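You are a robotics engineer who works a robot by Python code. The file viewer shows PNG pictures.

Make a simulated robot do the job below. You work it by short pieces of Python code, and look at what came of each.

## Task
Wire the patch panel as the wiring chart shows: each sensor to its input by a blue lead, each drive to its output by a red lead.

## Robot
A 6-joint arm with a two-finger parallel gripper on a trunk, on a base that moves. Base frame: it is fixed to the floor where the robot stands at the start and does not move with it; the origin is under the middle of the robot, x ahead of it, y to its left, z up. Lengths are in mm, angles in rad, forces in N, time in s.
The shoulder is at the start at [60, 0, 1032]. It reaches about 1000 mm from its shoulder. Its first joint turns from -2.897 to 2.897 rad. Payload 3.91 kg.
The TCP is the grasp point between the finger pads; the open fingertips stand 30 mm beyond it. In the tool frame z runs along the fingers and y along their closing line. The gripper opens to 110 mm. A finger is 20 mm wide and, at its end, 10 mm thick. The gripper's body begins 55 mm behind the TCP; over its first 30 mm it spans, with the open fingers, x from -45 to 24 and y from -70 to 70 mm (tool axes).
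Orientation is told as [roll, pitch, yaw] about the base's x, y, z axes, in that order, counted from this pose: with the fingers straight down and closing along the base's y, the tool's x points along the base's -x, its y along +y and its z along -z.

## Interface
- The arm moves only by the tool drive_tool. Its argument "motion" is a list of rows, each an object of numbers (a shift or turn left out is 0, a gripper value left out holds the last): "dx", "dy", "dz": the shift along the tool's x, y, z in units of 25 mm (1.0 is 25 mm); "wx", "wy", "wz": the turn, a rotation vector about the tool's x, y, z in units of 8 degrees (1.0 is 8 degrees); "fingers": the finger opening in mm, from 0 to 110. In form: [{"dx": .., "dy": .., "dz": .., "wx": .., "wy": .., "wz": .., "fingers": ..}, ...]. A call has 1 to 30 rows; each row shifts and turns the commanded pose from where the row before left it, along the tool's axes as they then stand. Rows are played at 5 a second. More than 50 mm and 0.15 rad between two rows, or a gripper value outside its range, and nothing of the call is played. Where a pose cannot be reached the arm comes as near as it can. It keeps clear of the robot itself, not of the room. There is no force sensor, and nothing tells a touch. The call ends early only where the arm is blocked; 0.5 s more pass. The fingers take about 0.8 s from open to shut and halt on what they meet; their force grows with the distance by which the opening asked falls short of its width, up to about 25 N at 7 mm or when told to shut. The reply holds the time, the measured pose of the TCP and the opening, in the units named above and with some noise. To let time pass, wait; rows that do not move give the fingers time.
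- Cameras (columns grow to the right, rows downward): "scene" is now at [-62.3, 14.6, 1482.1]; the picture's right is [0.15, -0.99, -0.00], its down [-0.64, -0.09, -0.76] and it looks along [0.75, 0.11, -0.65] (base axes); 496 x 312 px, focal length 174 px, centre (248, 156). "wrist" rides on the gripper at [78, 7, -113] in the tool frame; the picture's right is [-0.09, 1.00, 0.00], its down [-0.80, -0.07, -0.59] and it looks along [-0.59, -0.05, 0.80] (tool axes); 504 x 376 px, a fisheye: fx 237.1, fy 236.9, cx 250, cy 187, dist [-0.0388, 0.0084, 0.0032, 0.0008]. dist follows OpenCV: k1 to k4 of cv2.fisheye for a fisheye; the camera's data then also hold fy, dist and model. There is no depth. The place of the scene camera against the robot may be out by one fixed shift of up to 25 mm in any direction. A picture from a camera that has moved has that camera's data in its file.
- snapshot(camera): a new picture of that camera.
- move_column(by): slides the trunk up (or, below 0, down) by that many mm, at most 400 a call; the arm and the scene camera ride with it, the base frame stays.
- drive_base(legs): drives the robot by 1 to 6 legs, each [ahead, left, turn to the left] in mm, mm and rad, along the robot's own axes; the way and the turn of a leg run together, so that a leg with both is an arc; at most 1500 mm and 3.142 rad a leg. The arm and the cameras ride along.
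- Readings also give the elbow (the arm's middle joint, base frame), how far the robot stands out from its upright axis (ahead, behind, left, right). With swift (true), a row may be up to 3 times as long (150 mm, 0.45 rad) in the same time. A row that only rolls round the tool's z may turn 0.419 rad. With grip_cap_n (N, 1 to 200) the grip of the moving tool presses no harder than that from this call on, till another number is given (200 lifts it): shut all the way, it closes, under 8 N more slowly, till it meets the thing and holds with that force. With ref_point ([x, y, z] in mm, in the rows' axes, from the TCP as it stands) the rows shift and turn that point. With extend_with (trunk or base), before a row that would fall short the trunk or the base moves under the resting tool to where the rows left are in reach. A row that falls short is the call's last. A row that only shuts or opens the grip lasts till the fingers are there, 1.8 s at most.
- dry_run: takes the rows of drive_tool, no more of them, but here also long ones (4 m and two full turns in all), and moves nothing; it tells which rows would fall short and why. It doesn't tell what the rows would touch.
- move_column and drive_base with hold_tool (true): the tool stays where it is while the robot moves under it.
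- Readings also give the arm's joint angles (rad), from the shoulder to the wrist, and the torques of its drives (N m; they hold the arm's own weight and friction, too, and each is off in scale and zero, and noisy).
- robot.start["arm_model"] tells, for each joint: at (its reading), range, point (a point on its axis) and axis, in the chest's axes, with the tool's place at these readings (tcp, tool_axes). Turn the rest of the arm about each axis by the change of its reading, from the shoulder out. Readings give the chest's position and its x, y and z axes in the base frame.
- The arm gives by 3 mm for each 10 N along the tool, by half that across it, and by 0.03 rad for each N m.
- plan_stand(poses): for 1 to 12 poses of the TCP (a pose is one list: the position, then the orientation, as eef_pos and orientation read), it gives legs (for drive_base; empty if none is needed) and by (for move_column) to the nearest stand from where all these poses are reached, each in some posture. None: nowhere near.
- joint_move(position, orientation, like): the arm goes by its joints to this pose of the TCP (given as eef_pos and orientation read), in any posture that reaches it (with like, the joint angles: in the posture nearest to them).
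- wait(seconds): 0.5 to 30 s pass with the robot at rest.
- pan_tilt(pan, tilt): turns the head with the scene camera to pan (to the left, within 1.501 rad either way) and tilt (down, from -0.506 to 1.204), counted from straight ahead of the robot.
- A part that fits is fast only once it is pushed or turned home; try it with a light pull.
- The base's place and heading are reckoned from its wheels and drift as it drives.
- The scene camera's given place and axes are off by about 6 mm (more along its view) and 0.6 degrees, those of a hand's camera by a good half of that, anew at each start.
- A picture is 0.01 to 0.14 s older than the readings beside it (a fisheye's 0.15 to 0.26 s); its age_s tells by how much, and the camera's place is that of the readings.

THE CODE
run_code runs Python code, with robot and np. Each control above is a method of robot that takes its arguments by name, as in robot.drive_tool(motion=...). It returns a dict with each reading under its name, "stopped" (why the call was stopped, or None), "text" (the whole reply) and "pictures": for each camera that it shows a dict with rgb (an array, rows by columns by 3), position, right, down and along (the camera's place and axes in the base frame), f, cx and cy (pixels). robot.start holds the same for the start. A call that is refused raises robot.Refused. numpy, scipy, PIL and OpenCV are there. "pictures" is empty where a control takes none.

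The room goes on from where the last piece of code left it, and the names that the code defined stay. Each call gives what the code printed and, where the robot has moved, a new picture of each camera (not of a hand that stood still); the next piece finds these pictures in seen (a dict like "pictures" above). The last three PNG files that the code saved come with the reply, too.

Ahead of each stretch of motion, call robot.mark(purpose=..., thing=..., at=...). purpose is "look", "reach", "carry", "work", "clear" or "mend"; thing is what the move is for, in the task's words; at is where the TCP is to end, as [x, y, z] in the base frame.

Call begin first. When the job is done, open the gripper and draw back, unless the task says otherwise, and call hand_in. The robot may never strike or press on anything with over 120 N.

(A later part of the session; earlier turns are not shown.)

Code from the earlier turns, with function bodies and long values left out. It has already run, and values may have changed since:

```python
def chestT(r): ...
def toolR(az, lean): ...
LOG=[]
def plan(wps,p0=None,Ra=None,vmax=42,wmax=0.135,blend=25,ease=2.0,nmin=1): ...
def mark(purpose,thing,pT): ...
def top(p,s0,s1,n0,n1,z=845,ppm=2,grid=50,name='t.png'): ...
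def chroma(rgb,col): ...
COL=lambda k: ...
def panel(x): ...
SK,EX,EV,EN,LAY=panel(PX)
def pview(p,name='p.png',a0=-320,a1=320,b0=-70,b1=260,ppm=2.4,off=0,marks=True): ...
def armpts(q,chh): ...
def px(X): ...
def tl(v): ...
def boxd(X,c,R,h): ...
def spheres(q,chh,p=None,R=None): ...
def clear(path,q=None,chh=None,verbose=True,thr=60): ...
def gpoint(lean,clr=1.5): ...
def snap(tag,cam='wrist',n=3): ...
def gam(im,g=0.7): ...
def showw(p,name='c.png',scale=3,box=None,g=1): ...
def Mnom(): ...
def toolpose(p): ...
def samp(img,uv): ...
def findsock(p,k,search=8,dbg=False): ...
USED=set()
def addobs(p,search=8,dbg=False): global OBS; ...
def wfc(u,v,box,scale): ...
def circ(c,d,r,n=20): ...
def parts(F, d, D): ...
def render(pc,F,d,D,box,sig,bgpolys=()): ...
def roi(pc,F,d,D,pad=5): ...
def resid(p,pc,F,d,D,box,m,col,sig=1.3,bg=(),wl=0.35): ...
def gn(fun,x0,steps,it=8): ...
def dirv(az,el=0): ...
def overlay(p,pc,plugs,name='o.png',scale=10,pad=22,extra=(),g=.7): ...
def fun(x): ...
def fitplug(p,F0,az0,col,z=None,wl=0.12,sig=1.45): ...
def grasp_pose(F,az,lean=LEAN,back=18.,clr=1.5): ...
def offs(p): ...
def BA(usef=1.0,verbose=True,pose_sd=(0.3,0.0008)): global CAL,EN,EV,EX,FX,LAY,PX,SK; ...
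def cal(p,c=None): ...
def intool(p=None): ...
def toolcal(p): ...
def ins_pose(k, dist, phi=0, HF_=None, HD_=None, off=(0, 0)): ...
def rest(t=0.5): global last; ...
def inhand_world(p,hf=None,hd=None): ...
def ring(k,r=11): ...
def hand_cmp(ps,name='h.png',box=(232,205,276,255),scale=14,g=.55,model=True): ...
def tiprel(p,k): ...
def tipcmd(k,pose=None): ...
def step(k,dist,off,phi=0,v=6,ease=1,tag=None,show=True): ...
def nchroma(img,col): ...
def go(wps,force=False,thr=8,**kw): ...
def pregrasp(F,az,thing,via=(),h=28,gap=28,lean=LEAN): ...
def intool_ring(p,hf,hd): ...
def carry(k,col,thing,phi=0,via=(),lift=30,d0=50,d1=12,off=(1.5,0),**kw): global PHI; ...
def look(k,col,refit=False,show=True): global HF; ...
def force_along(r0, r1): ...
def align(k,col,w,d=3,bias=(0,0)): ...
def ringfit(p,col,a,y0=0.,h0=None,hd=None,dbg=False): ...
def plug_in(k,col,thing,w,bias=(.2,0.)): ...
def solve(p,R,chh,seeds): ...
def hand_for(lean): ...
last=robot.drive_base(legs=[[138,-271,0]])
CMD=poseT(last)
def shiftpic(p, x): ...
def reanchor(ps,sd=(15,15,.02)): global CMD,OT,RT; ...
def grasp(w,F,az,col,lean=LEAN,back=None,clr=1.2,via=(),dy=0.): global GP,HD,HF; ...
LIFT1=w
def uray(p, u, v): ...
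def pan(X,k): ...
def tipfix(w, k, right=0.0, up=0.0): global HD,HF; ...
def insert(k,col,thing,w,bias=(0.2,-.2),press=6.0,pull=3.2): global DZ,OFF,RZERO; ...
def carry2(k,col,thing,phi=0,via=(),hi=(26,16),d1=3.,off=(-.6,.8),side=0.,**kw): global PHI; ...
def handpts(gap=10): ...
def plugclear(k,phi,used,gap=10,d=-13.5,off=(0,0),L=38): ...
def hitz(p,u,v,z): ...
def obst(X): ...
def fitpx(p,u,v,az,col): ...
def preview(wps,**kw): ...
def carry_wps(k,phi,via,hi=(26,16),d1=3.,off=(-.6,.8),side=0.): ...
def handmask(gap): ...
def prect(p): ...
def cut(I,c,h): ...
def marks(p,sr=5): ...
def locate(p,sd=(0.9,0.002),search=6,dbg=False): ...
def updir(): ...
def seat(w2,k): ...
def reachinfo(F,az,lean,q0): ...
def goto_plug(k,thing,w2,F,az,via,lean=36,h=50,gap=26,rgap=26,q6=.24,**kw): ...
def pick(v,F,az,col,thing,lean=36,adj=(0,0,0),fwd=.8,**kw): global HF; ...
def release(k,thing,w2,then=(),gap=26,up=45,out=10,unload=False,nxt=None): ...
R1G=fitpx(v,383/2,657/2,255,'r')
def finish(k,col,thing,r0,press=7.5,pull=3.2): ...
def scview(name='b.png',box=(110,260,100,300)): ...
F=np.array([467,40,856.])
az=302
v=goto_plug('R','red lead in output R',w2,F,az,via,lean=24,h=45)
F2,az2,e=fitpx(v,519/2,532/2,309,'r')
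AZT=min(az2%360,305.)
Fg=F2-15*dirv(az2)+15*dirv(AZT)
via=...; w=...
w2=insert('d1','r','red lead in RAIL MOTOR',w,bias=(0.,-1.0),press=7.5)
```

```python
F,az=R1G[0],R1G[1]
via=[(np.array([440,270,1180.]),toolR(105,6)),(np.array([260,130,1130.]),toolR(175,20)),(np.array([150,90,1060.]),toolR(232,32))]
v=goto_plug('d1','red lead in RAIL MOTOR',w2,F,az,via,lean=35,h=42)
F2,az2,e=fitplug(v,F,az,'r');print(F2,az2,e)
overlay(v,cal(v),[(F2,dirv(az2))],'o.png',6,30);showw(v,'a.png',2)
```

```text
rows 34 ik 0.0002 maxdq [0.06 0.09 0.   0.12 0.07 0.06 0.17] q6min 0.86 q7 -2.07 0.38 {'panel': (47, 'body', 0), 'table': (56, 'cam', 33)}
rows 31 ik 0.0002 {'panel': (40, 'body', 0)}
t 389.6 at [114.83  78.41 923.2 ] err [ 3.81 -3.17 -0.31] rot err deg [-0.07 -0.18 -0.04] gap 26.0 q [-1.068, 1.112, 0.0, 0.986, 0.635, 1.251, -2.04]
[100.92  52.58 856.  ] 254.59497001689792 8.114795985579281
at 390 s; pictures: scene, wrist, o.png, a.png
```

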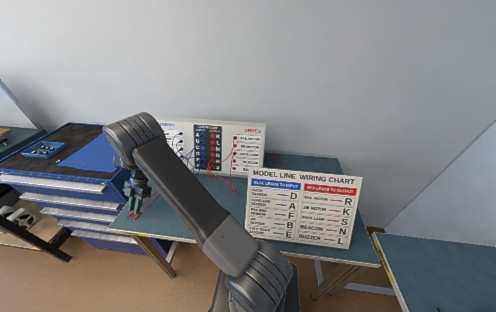

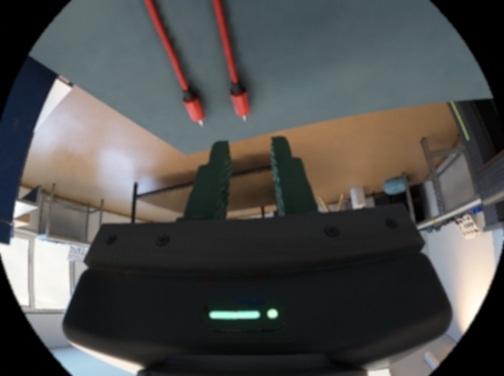

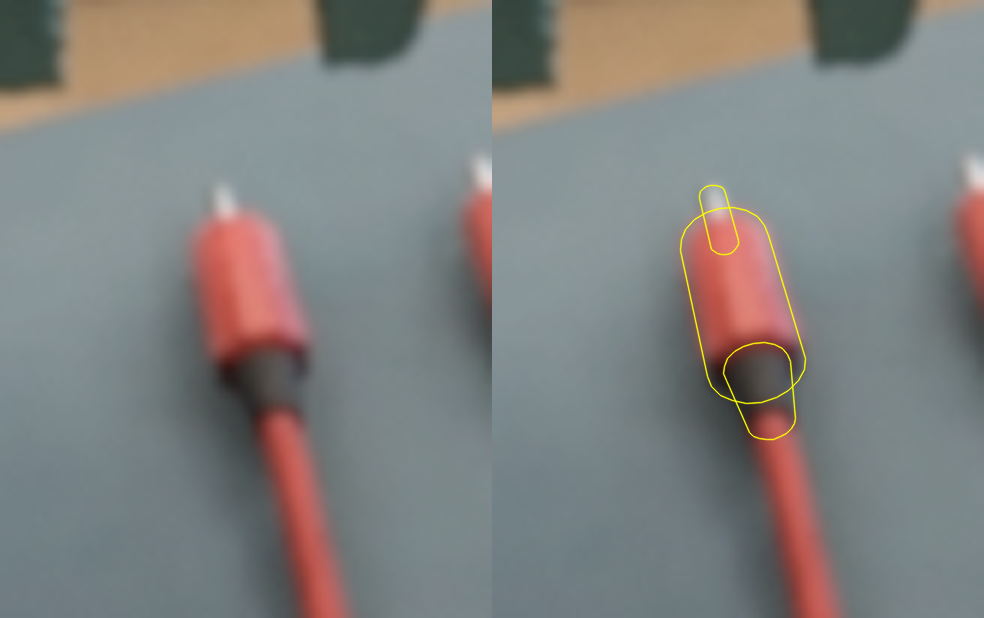

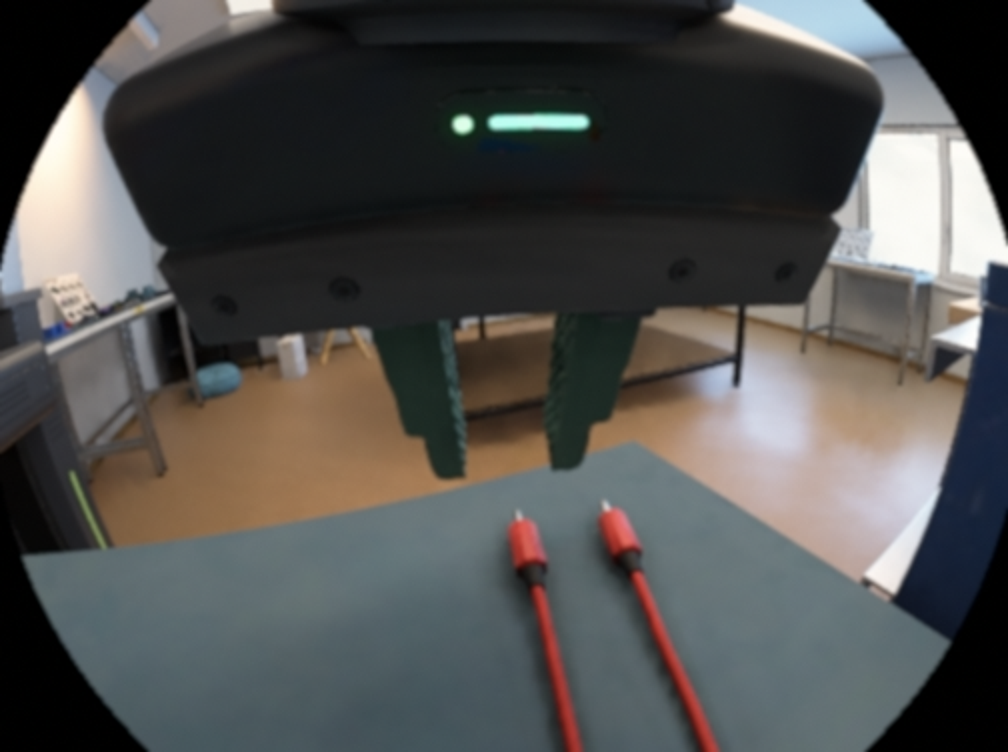

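```python
if pick(v,F2,az2,'r','third red lead (inner plug)',lean=36,adj=(.6,-.6,0),fwd=0.):
    via=[(CMD[0]+[3,3,60],CMD[1],None,20),(np.array([170,70,1030.]),toolR(235,32),None,30),(np.array([320,80,1090.]),toolR(175,22),None,30),(np.array([415,200,1090.]),toolR(118,18),None,30)]
    qs,wst,b=preview(carry_wps('N',23,via,hi=(18,6),side=8))
    print(plugclear('N',23,USED,22))
    if qs[:,5].min()>.24 and np.abs(np.diff(qs,axis=0)).max()<.4:
        w=carry2('N','r','third red lead to output N',phi=23,via=via,hi=(18,6),side=8,off=(-.3,.6))
        showw(w,'a.png',2)
```

```text
t 392.2 at [107.53  81.99 881.4 ] err [ 1.54 -1.67 -0.5 ] rot err deg [-0.01 -0.33  0.15] gap 10.0 q [-1.068, 1.211, 0.0, 0.915, 0.637, 1.265, -2.094]
gap 10.0 tool-target [-2.27 -0.53 -0.69] a 30.2 from table [-9.44  1.94 37.26] ring [ -0.38 -25.61] 15.8 HF [-9.41 -0.3  38.49]
rows 33 ik 0.0001 maxdq [0.05 0.09 0.   0.1  0.08 0.07 0.18] q6min 0.6 q7 -2.1 0.56 {'panel': (42, 'body', 32), 'table': (59, 'cam', 0)}
({'A': (np.float64(16.9), 'body'), 'd1': (np.float64(14.6), 'body')}, 25, 116)
rows 33 ik 0.0001 maxdq 0.18 {'panel': (42, 'body', 32)}
t 400.1 at [ 386.49  375.71 1009.4 ] err [ 1.36 -2.29  0.3 ] rot err deg [-0.01 -0.24  0.18] gap 10.0 q [-0.55, 0.801, 0.0, 1.335, 0.265, 0.663, 0.552]
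ring [ -0.37 -26.2 ] 11.9 was [-9.41 -0.3  38.49]
N ['C', 'd5', 'd4', '+5 marks rms 0.5'] vis [ 0.85 -0.3   5.6 ] [-0.12 -0.22] cmd [-0.45  0.24  3.  ] tq [0.51, -23.31, 0.14, -7.35, -0.73, -0.35, -0.01]
at 401 s; pictures: scene, wrist, h.png, o2.png, a.png
```

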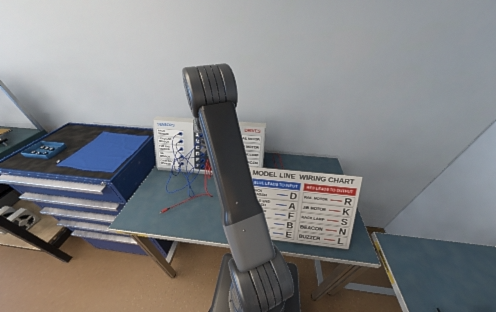

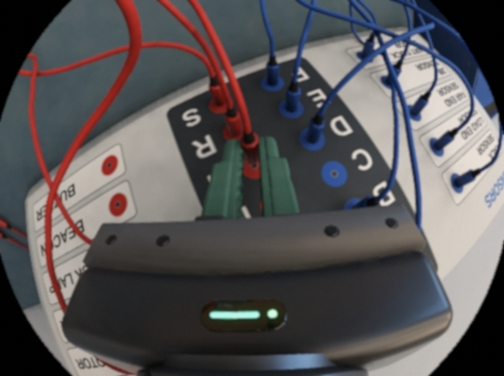

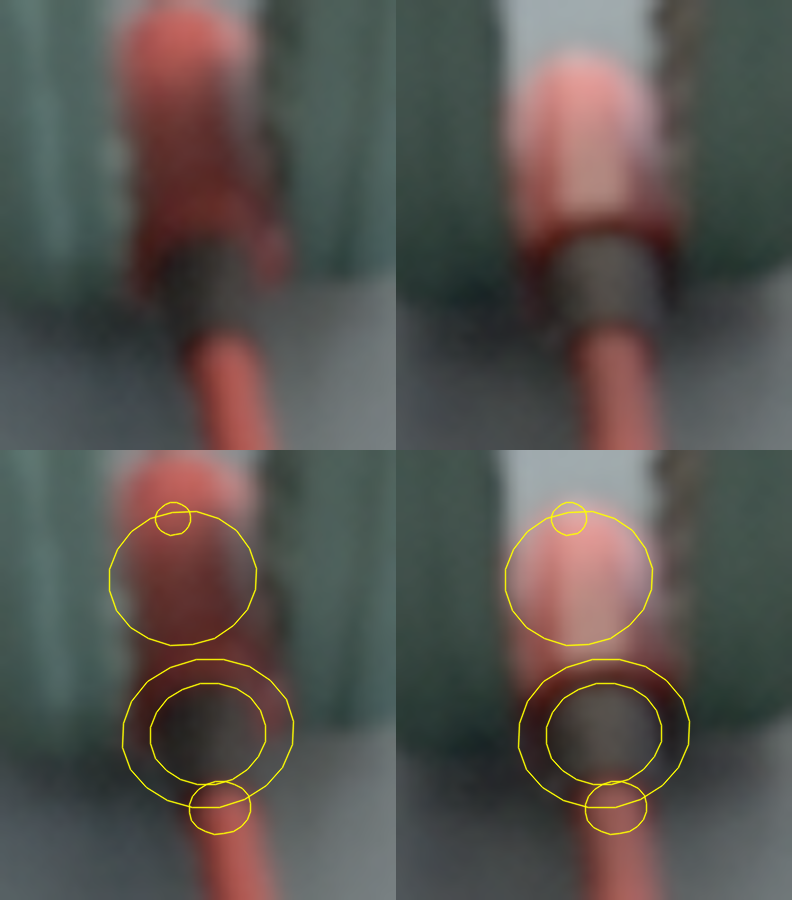

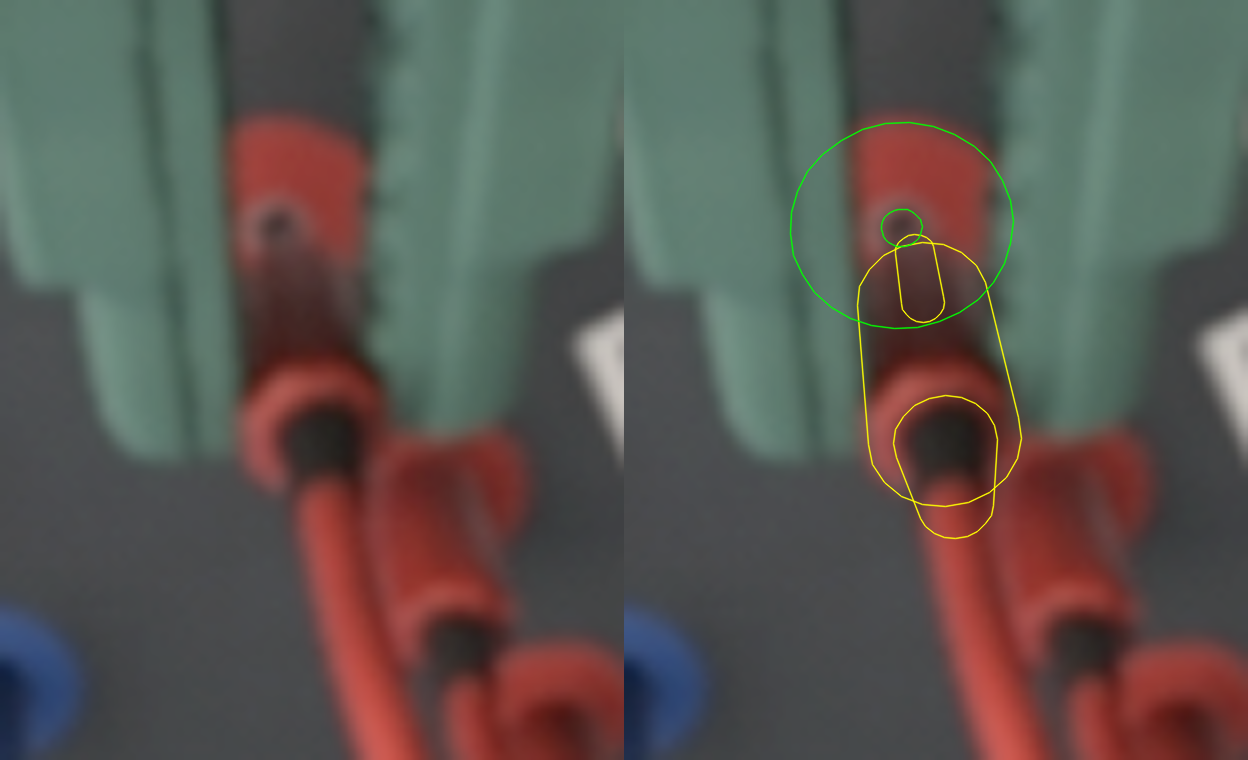

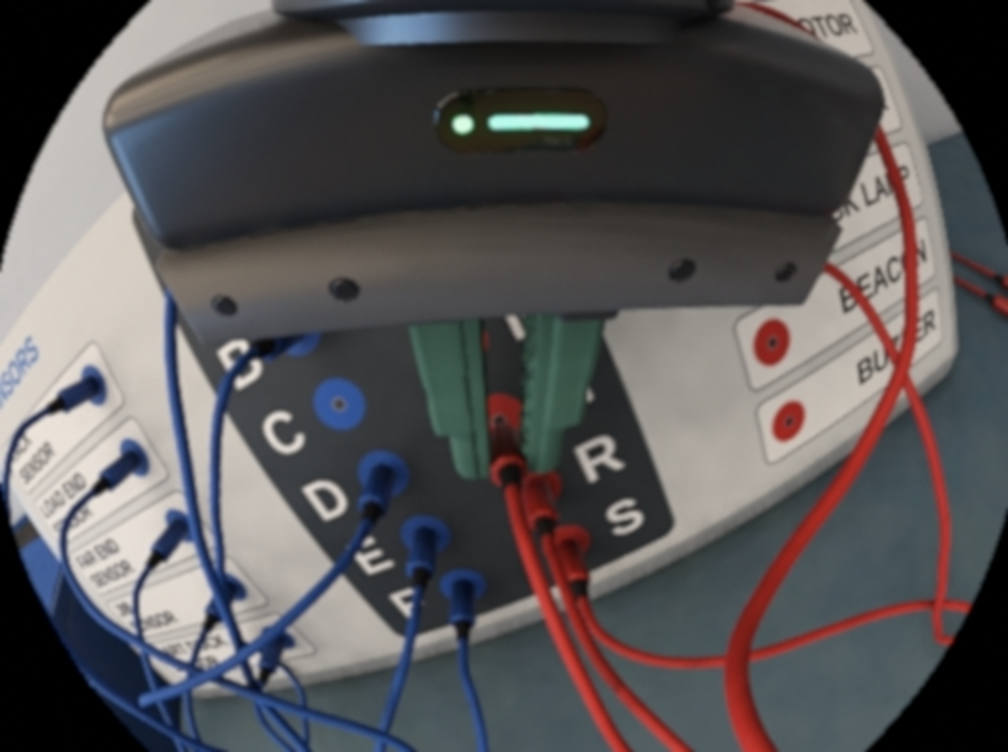

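```python
w2=plug_in('N','r','red lead in output N',w,bias=(-.3,-.5))
sc=scview();top(sc,0,620,-30,380,z=853,ppm=2);
```

```text
t 402.1 at [ 384.96  387.37 1002.2 ] err [ 1.03 -2.89 -0.99] rot err deg [-0.36 -0.22  0.12] gap 10.0 q [-0.541, 0.833, 0.0, 1.293, 0.269, 0.681, 0.543]
 half way: force 4.5 meas [-0.49 -2.38 -8.24]
t 403.2 at [ 386.11  394.9  1000.5 ] err [ 2.22 -5.78  2.15] rot err deg [-0.71 -0.2   0.57] gap 10.0 q [-0.531, 0.853, 0.0, 1.264, 0.278, 0.7, 0.529]
 pressed: force 13.6 meas [  0.45  -1.04 -15.57]
t 403.6 at [ 386.14  395.04 1000.6 ] err [ 2.26 -7.46  3.1 ] rot err deg [-1.   -0.19  0.56] gap 10.0 q [-0.529, 0.855, 0.0, 1.258, 0.279, 0.707, 0.525]
 pressed more: force 19.3 meas [  0.48  -1.1  -15.52]
t 404.4 at [ 385.87  394.31 1000.3 ] err [ 1.95  1.65 -1.77] rot err deg [-0.07 -0.23  0.01] gap 10.0 q [-0.539, 0.841, 0.0, 1.286, 0.265, 0.672, 0.545]
N ['C', 'd5', 'd4', '+8 marks rms 0.6'] vis [ -0.35  -1.58 -14.47] [0.13 0.17] cmd [ -1.6    0.04 -13.25] tq [-2.87, -27.25, 0.4, -6.82, 0.0, 0.73, 0.0]
 pulled: force -7.3 depth -14.5 seat -12.1
at 405 s; pictures: scene, wrist, o2.png, b.png, t.png
```

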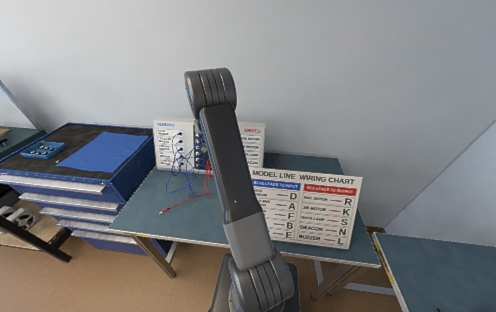

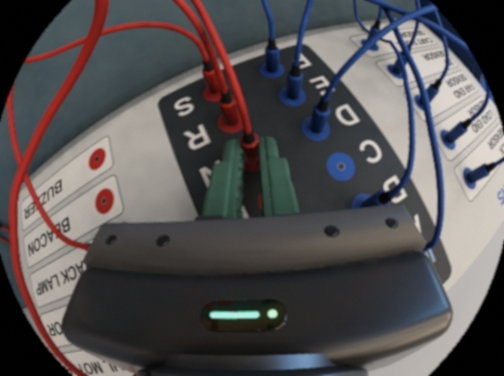

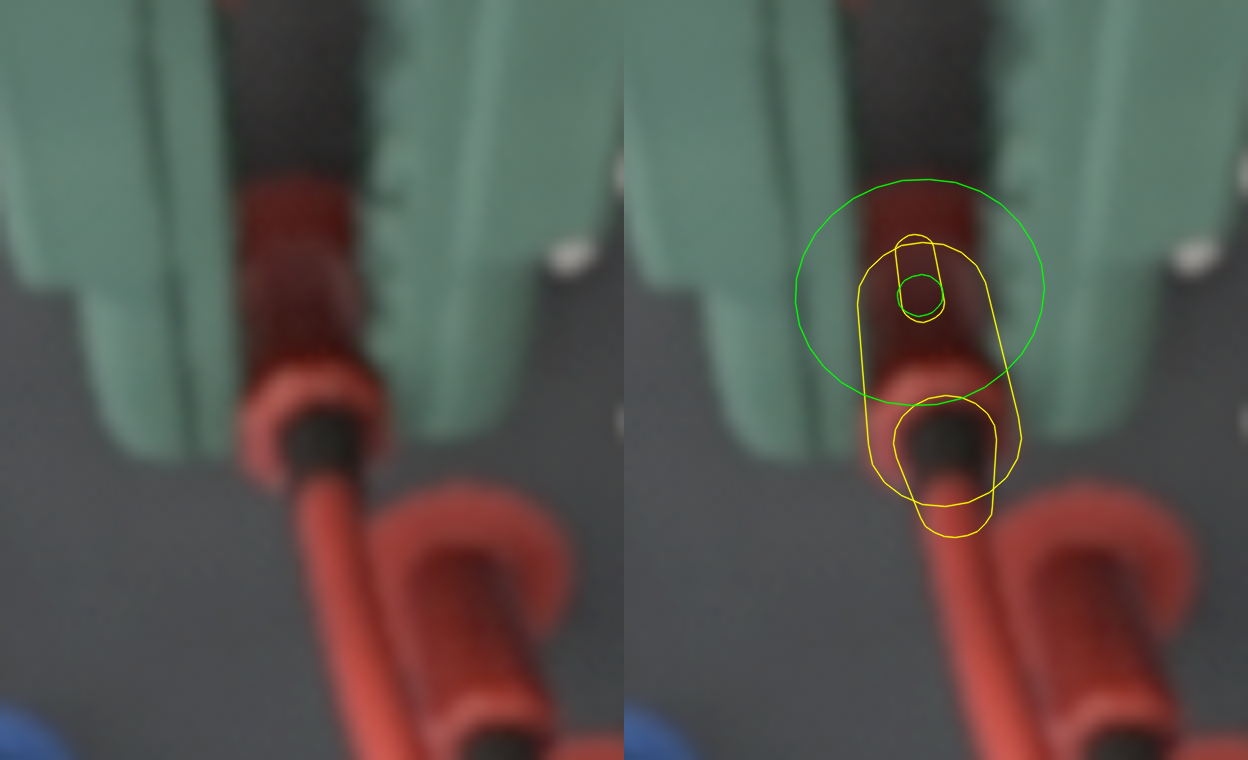

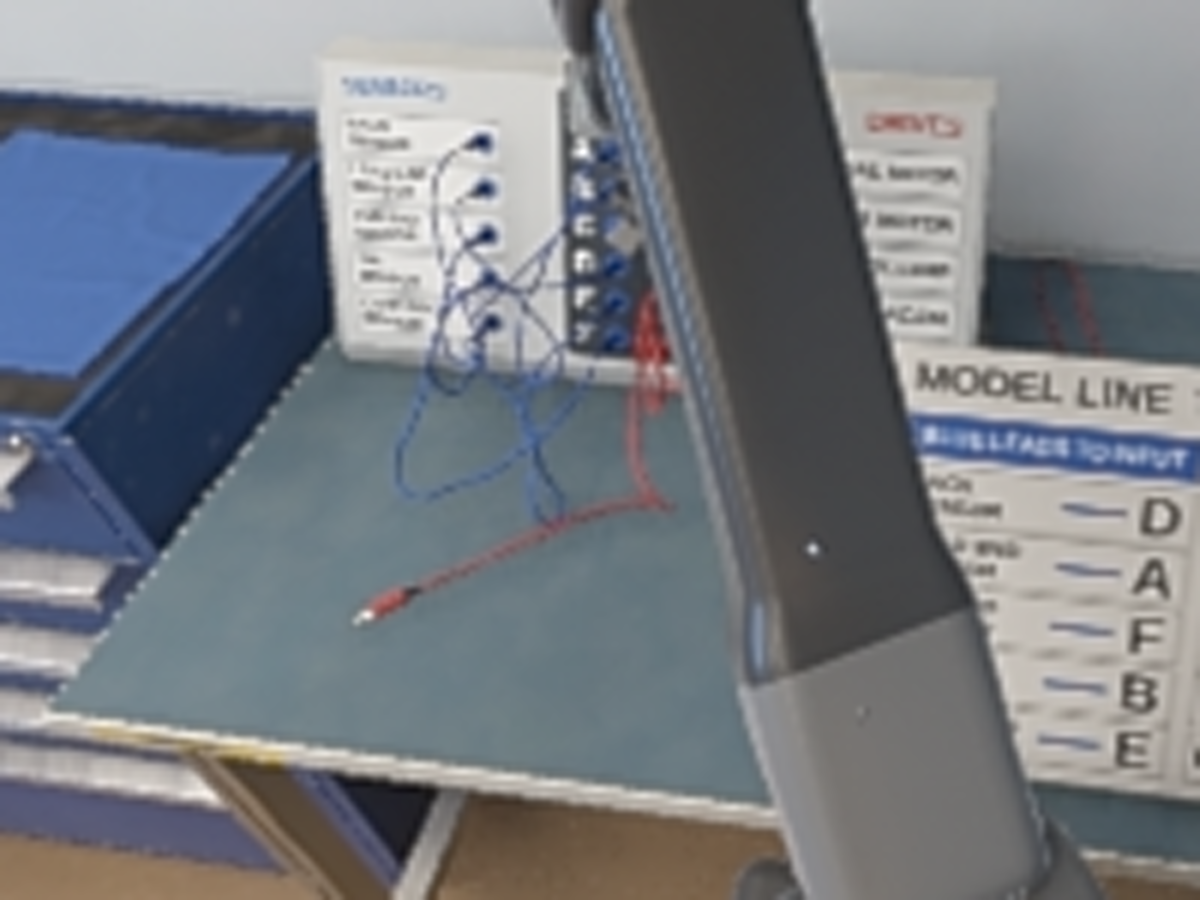

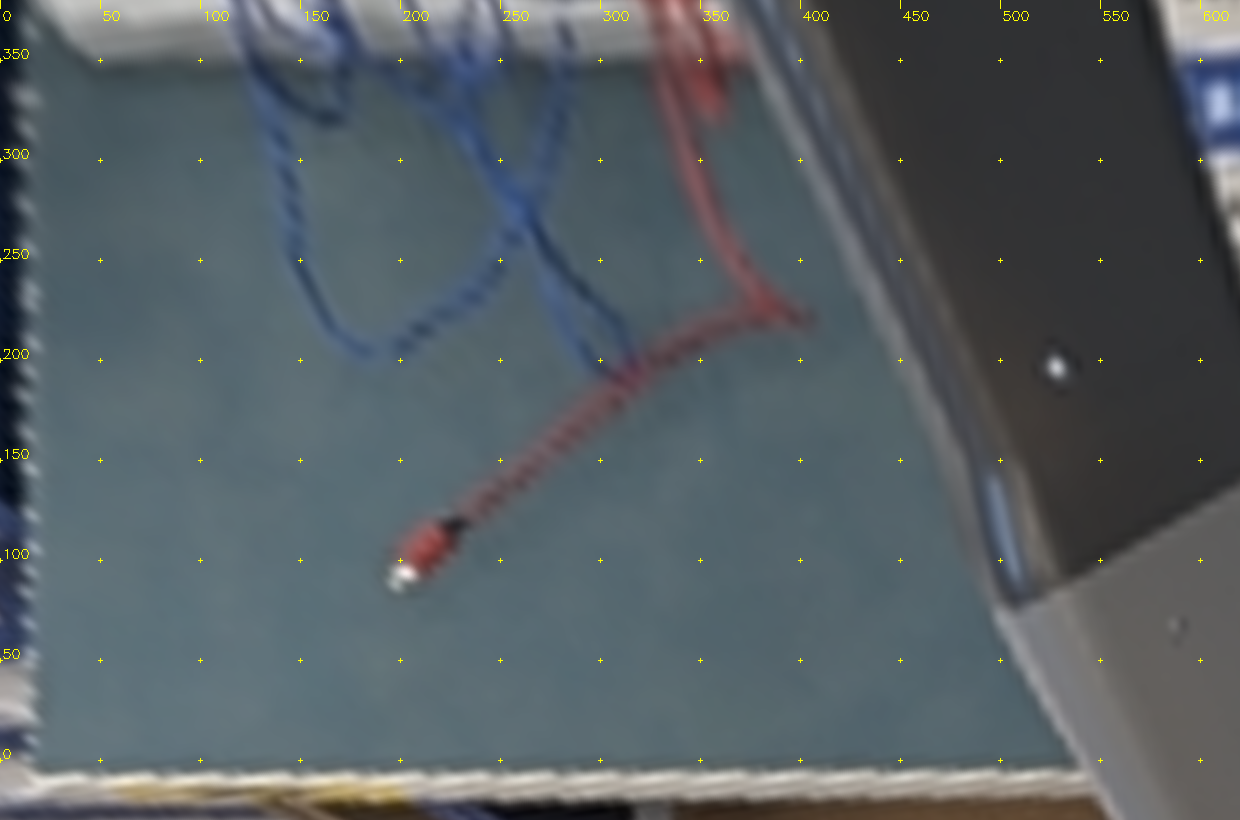

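```python
F=np.array([206,101,856.]);az=221
v=goto_plug('N','red lead in output N',w2,F,az,[(np.array([400,250,1110.]),toolR(118,20)),(np.array([290,150,1075.]),toolR(188,30))],h=45)
F2,az2,e=fitplug(v,F,az,'r');print(F2,az2,e)
overlay(v,cal(v),[(F2,dirv(az2))],'o.png',6,30);showw(v,'a.png',2)
```

```text
rows 30 ik 0.0001 maxdq [0.04 0.07 0.   0.06 0.09 0.05 0.19] q6min 0.61 q7 -2.08 0.54 {'panel': (27, 'body', 0), 'table': (53, 'cam', 29)}
rows 27 ik 0.0002 {'panel': (22, 'body', 0)}
t 410.6 at [231.01 118.95 926.1 ] err [ 1.91 -2.13 -0.25] rot err deg [-0.09 -0.25  0.16] gap 26.3 q [-0.871, 0.927, 0.0, 1.412, 0.833, 0.904, -2.0]
[207.48 104.14 856.  ] 222.58668278662742 7.811083557807369
at 411 s; pictures: scene, wrist, o.png, a.png
```

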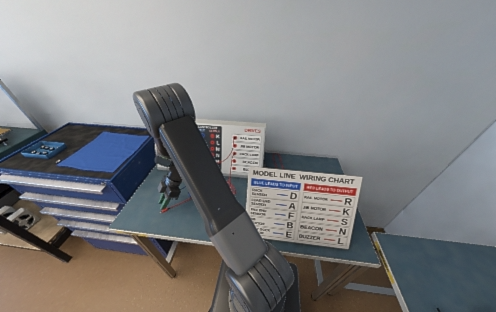

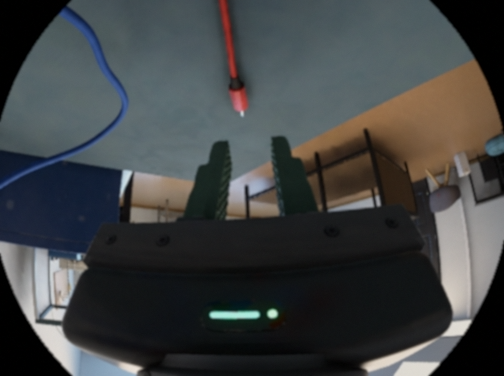

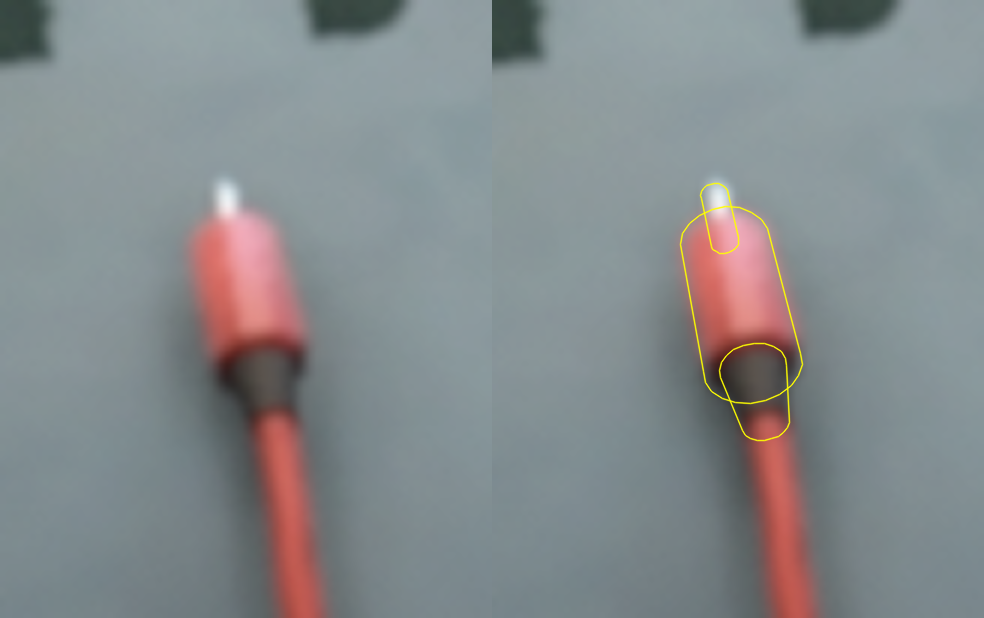

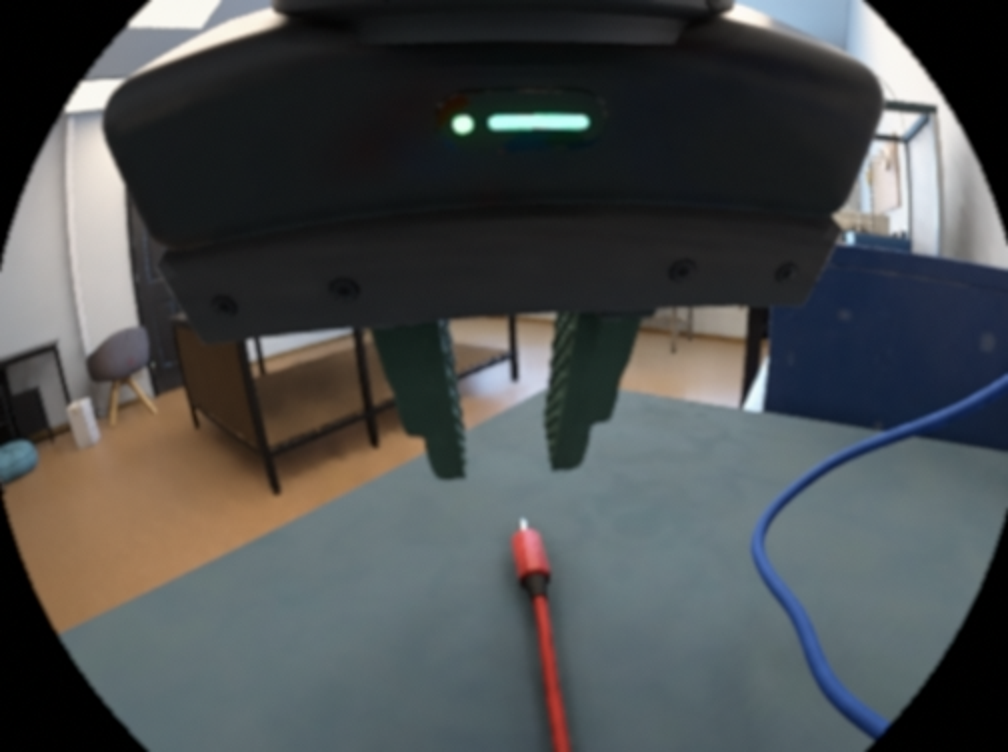

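```python
ok=pick(v,F2,az2-1,'r','red lead from output N (free plug)',lean=34,adj=(.3,-.3,0),fwd=0.)
def side_wps(k,phi,via,d1=4.,off=(-.3,.5)):
    o=np.array(off);return list(via)+[ins_pose(k,50,phi-18,off=o+[48,55])+(None,32),ins_pose(k,22,phi,off=o+[36,12])+(None,22),ins_pose(k,d1+3,phi,off=o+[16,2])+(None,14),ins_pose(k,d1,phi,off=o)+(None,9)]
via=[(CMD[0]+[3,3,55],CMD[1],None,20),(np.array([320,130,1060.]),toolR(185,28)),(np.array([480,235,1130.]),toolR(120,20))]
for phi in (58,62,66):
    qs,wst,b=preview(side_wps('d4',phi,via));print(phi,plugclear('d4',phi,USED,10),plugclear('d4',phi,USED,19))
```

```text
t 413.1 at [227.66 125.09 881.8 ] err [ 0.89 -1.26 -0.36] rot err deg [-0.01 -0.35  0.13] gap 9.8 q [-0.876, 1.016, 0.0, 1.377, 0.822, 0.855, -2.028]
gap 9.8 tool-target [-1.42  0.89  0.85] a 30.2 from table [-9.65  1.42 38.45] ring [  0.08 -24.91] 14.7 HF [-11.11  -0.3   37.53]
rows 32 ik 0.0002 maxdq [0.07 0.09 0.   0.07 0.17 0.05 0.18] q6min 0.62 q7 -2.03 0.07 {'chart': (21, 'cam', 25), 'panel': (40, 'body', 31)}
58 ({'d3': (np.float64(8.7), 'finger')}, 23, 90) ({'d3': (np.float64(4.5), 'finger')}, 23, 86)
rows 33 ik 0.0002 maxdq [0.07 0.09 0.   0.07 0.17 0.05 0.17] q6min 0.62 q7 -2.03 0.07 {'chart': (19, 'cam', 26), 'panel': (40, 'body', 32)}
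62 ({'d3': (np.float64(10.2), 'finger')}, 23, 89) ({'d3': (np.float64(5.7), 'finger')}, 23, 85)
rows 33 ik 0.0002 maxdq [0.07 0.09 0.   0.07 0.16 0.05 0.18] q6min 0.62 q7 -2.03 0.06 {'chart': (17, 'cam', 26), 'strut': (55, 'wrist', 28), 'panel': (40, 'body', 32)}
66 ({'d3': (np.float64(11.6), 'finger')}, 23, 83) ({'d3': (np.float64(7.1), 'finger')}, 23, 83)
at 414 s; pictures: scene, wrist, h.png
```

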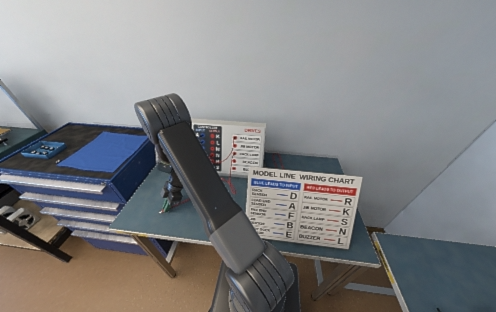

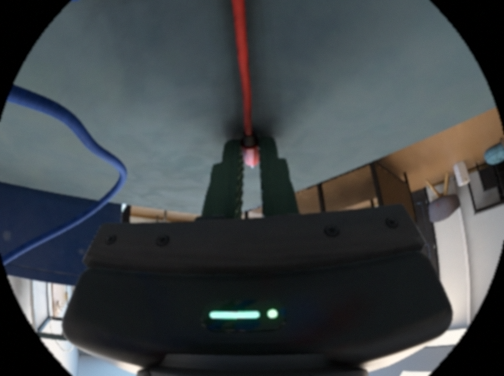

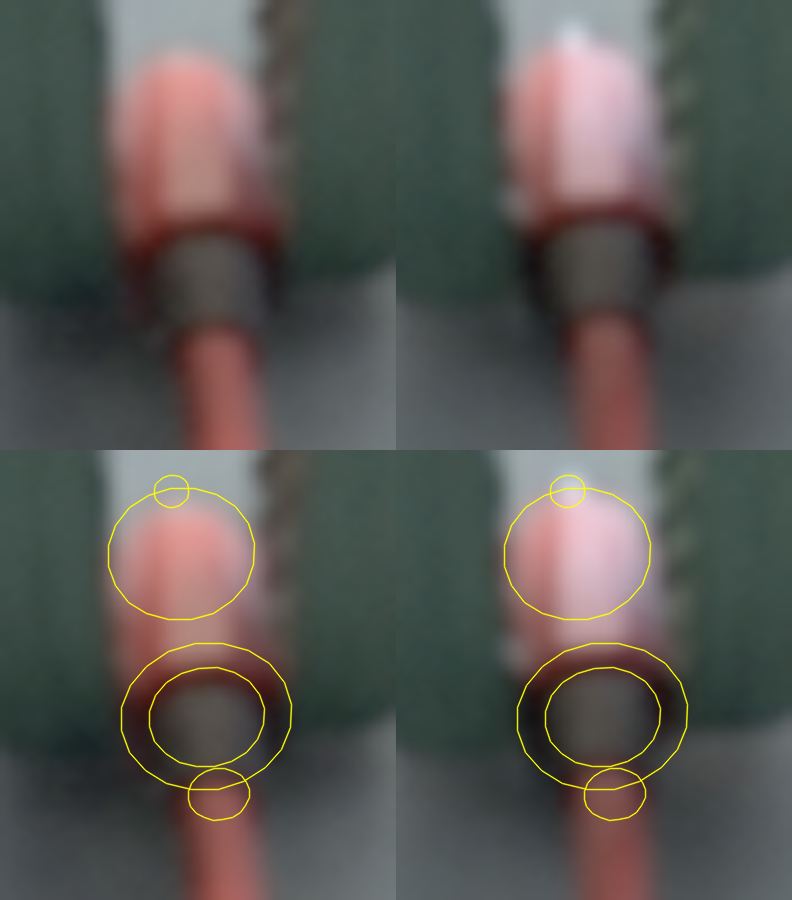

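```python
def side_wps(k,phi,via,d1=4.,off=(-.3,.5),up=85):
    o=np.array(off);return list(via)+[ins_pose(k,42,phi-32,off=o+[42,up])+(None,32),ins_pose(k,14,phi-8,off=o+[34,22])+(None,22),ins_pose(k,d1+2,phi,off=o+[15,3])+(None,14),ins_pose(k,d1,phi,off=o)+(None,9)]
def pathplugs(path,used,gap=10,L=38):
    P=handpts(gap);out={}
    for i,(p,R,f) in enumerate(path):
        X=p+P[:,:3]@R.T
        for u in used:
            Y=X-SK[u];dd=np.hypot(np.maximum(np.hypot(Y@EX,Y@EV)-6,0),np.maximum(Y@EN-L,0)).min()
            if dd<min(25,out.get(u,(99,))[0]): out[u]=(round(float(dd),1),i)
    return out
via=[(CMD[0]+[3,3,55],CMD[1],None,20),(np.array([320,130,1060.]),toolR(185,28)),(np.array([485,255,1135.]),toolR(118,16))]
wps=side_wps('d4',60,via);qs,wst,b=preview(wps);print(pathplugs(plan(wps),USED))
if b['chart'][0]>=33 and wst<2e-3:
    PHI=60;mark('carry','red lead from output N to BEACON',ins_pose('d4',-12.5,PHI)[0]);go(wps);rest()
    w=look('d4','r',refit=True);showw(w,'a.png',2)
```

```text
rows 32 ik 0.0002 maxdq [0.06 0.09 0.   0.07 0.18 0.05 0.17] q6min 0.66 q7 -2.03 0.15 {'chart': (39, 'cam', 26), 'panel': (40, 'body', 30)}
{'d3': (10.2, 31)}
rows 32 ik 0.0002 maxdq 0.18 {'chart': (39, 'cam', 26), 'panel': (40, 'body', 30)}
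t 420.7 at [520.31 359.95 979.6 ] err [ 0.94 -2.8   2.2 ] rot err deg [-0.19 -0.6   0.14] gap 9.7 q [-0.066, 0.833, 0.0, 1.52, 1.318, 0.805, -0.393]
ring [ -0.62 -26.65] 18.1 was [-11.11  -0.3   37.53]
d4 ['C', 'M', 'L', 'K', 'd5', '+8 marks rms 1.0'] vis [-0.77  0.7   6.56] [ 0.08 -0.18] cmd [-1.63 -0.27  4.  ] tq [0.63, -21.73, 0.29, -5.58, 0.32, 0.42, -0.02]
at 421 s; pictures: scene, wrist, o2.png, a.png
```

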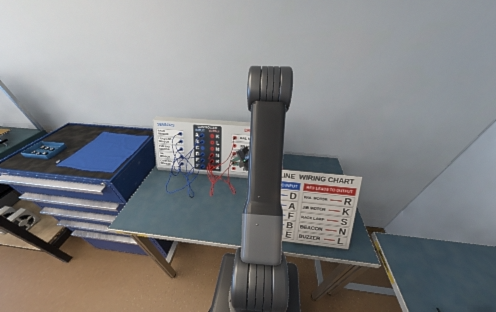

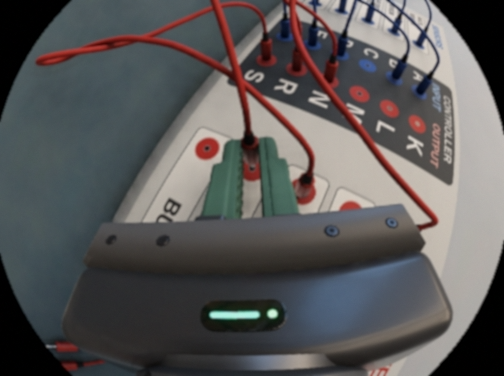

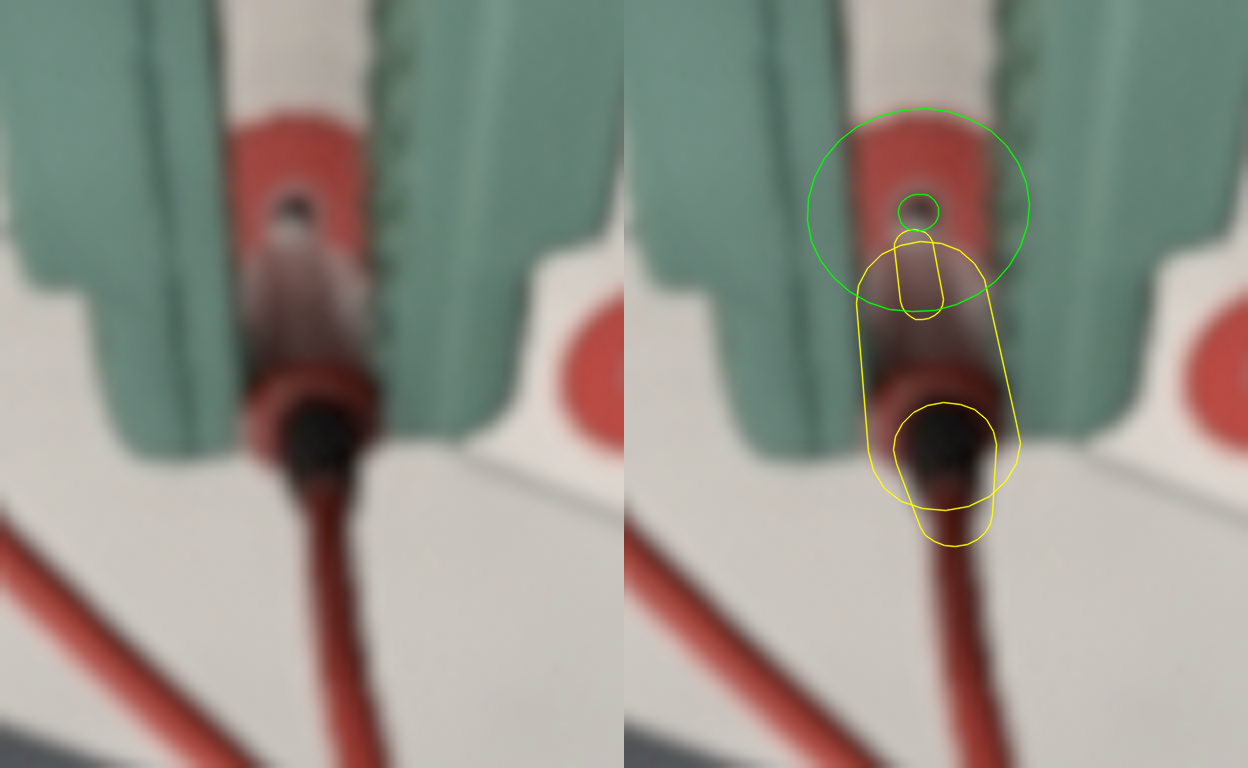

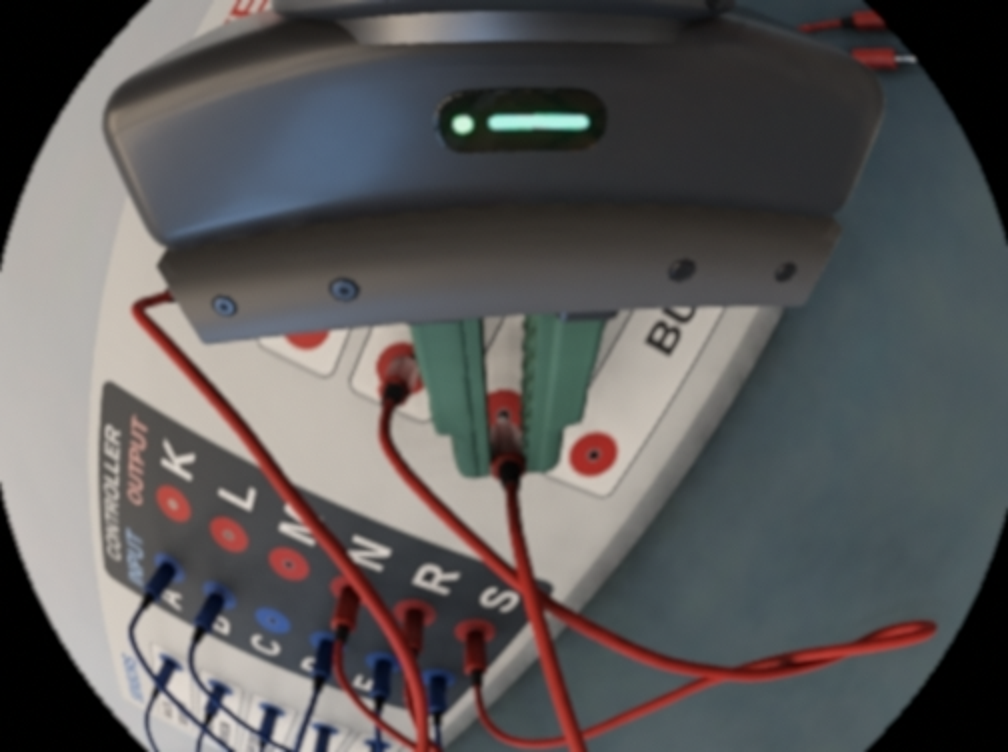

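```python
w2=insert('d4','r','red lead in BEACON',w,bias=-0.9*updir(),press=7.5)
```

```text
t 422.5 at [520.15 372.03 972.3 ] err [ 0.84 -3.44  2.08] rot err deg [-0.03 -0.43  0.17] gap 9.7 q [-0.066, 0.864, 0.0, 1.482, 1.311, 0.808, -0.386]
 half way: force 3.3 meas [-0.69 -1.19 -6.56]
t 423.7 at [521.83 377.8  970.4 ] err [ 2.57 -9.46  5.66] rot err deg [-0.36  0.4   0.52] gap 9.7 q [-0.061, 0.888, 0.0, 1.452, 1.306, 0.829, -0.375]
 pressed: force 17.4 meas [  0.38  -0.48 -12.25]
t 424.6 at [520.18 377.68 969.9 ] err [0.88 1.12 0.19] rot err deg [ 0.12 -0.05 -0.44] gap 9.7 q [-0.063, 0.873, 0.0, 1.477, 1.33, 0.808, -0.4]
d4 ['C', 'M', 'L', 'K', 'd5', '+8 marks rms 1.5'] vis [ -1.23  -1.01 -12.95] [0.42 0.21] cmd [ -1.64  -1.42 -11.76] tq [-0.36, -22.31, 0.36, -1.37, -0.45, 1.7, -0.02]
 pulled: force -8.3 depth -13.0 seat -10.8
at 425 s; pictures: scene, wrist, o2.png
```

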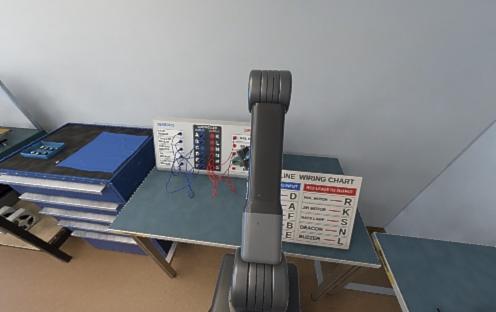

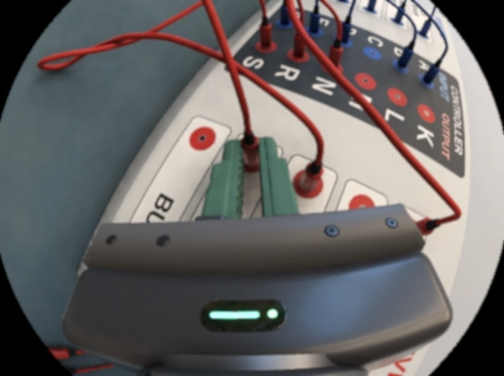

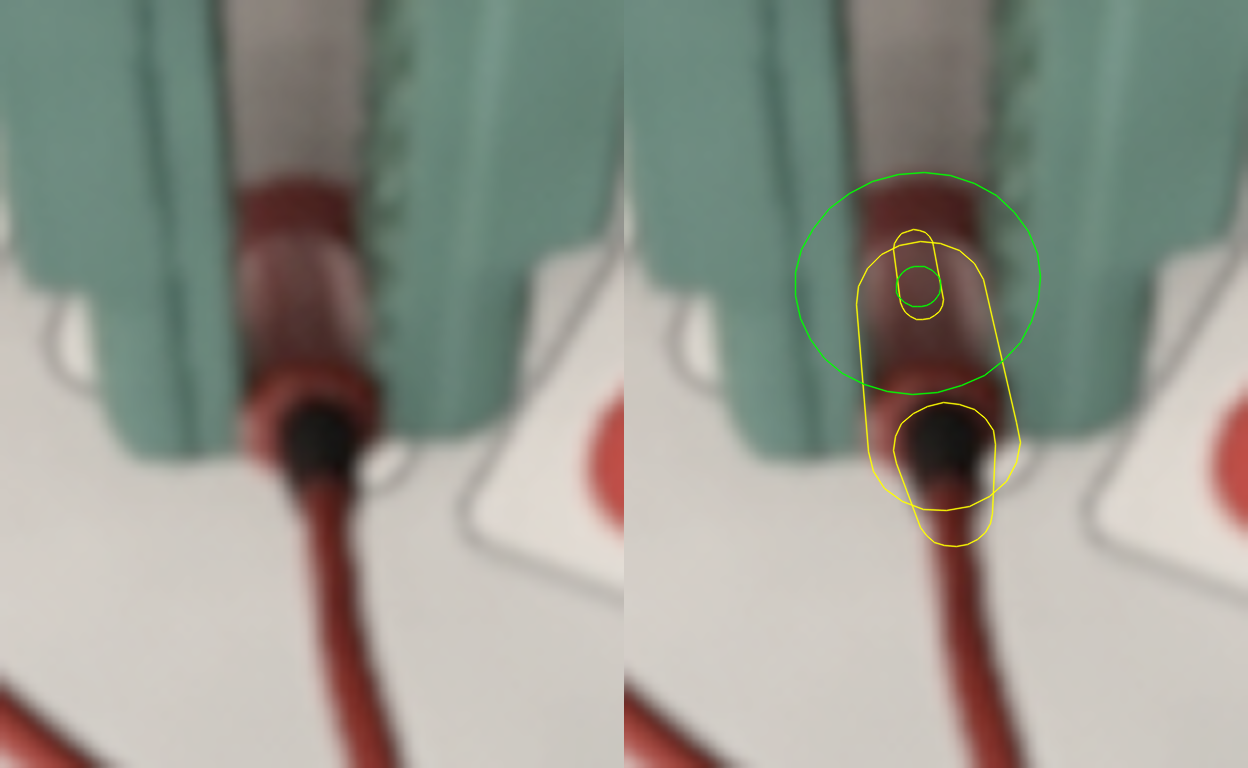

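```python
pv=[p for p in LOG if p['tag']=='view' and p['position'][0]>900][0]
R4a=fitpx(pv,298/2,674/2,280,'r');R4b=fitpx(pv,240/2,630/2,280,'r');print(R4a,R4b)
R5a=fitplug(LIFT1,(1084,442),15,'r');R5b=fitplug(LIFT1,(1094,408),15,'r');print(R5a,R5b)
overlay(pv,cal(pv),[(x[0],dirv(x[1])) for x in(R4a,R4b)],'o.png',6,14)
pd=[p for p in LOG if p['tag']=='d1'][-1]
top(cal(pd),660,1140,240,620,z=855,ppm=2.4);
print(chestT(last))
```

```text
(array([799.36, 365.3 , 856.  ]), np.float64(281.50988361206925), np.float64(6.86812870825171)) (array([763.67, 357.58, 856.  ]), np.float64(280.58985252728735), np.float64(6.868396184520549))
(array([1079.39,  440.47,  856.  ]), np.float64(17.96562140573845), np.float64(2.2757283831150663)) (array([1089.97,  405.82,  856.  ]), np.float64(17.28118069254263), np.float64(2.5556632039764615))
(array([ 672.7 , -224.63, 1114.3 ]), array([[ 0.02, -1.  , -0.  ],
       [ 1.  ,  0.02,  0.  ],
       [-0.  , -0.  ,  1.  ]]))
at 425 s; pictures: o.png, t.png
```

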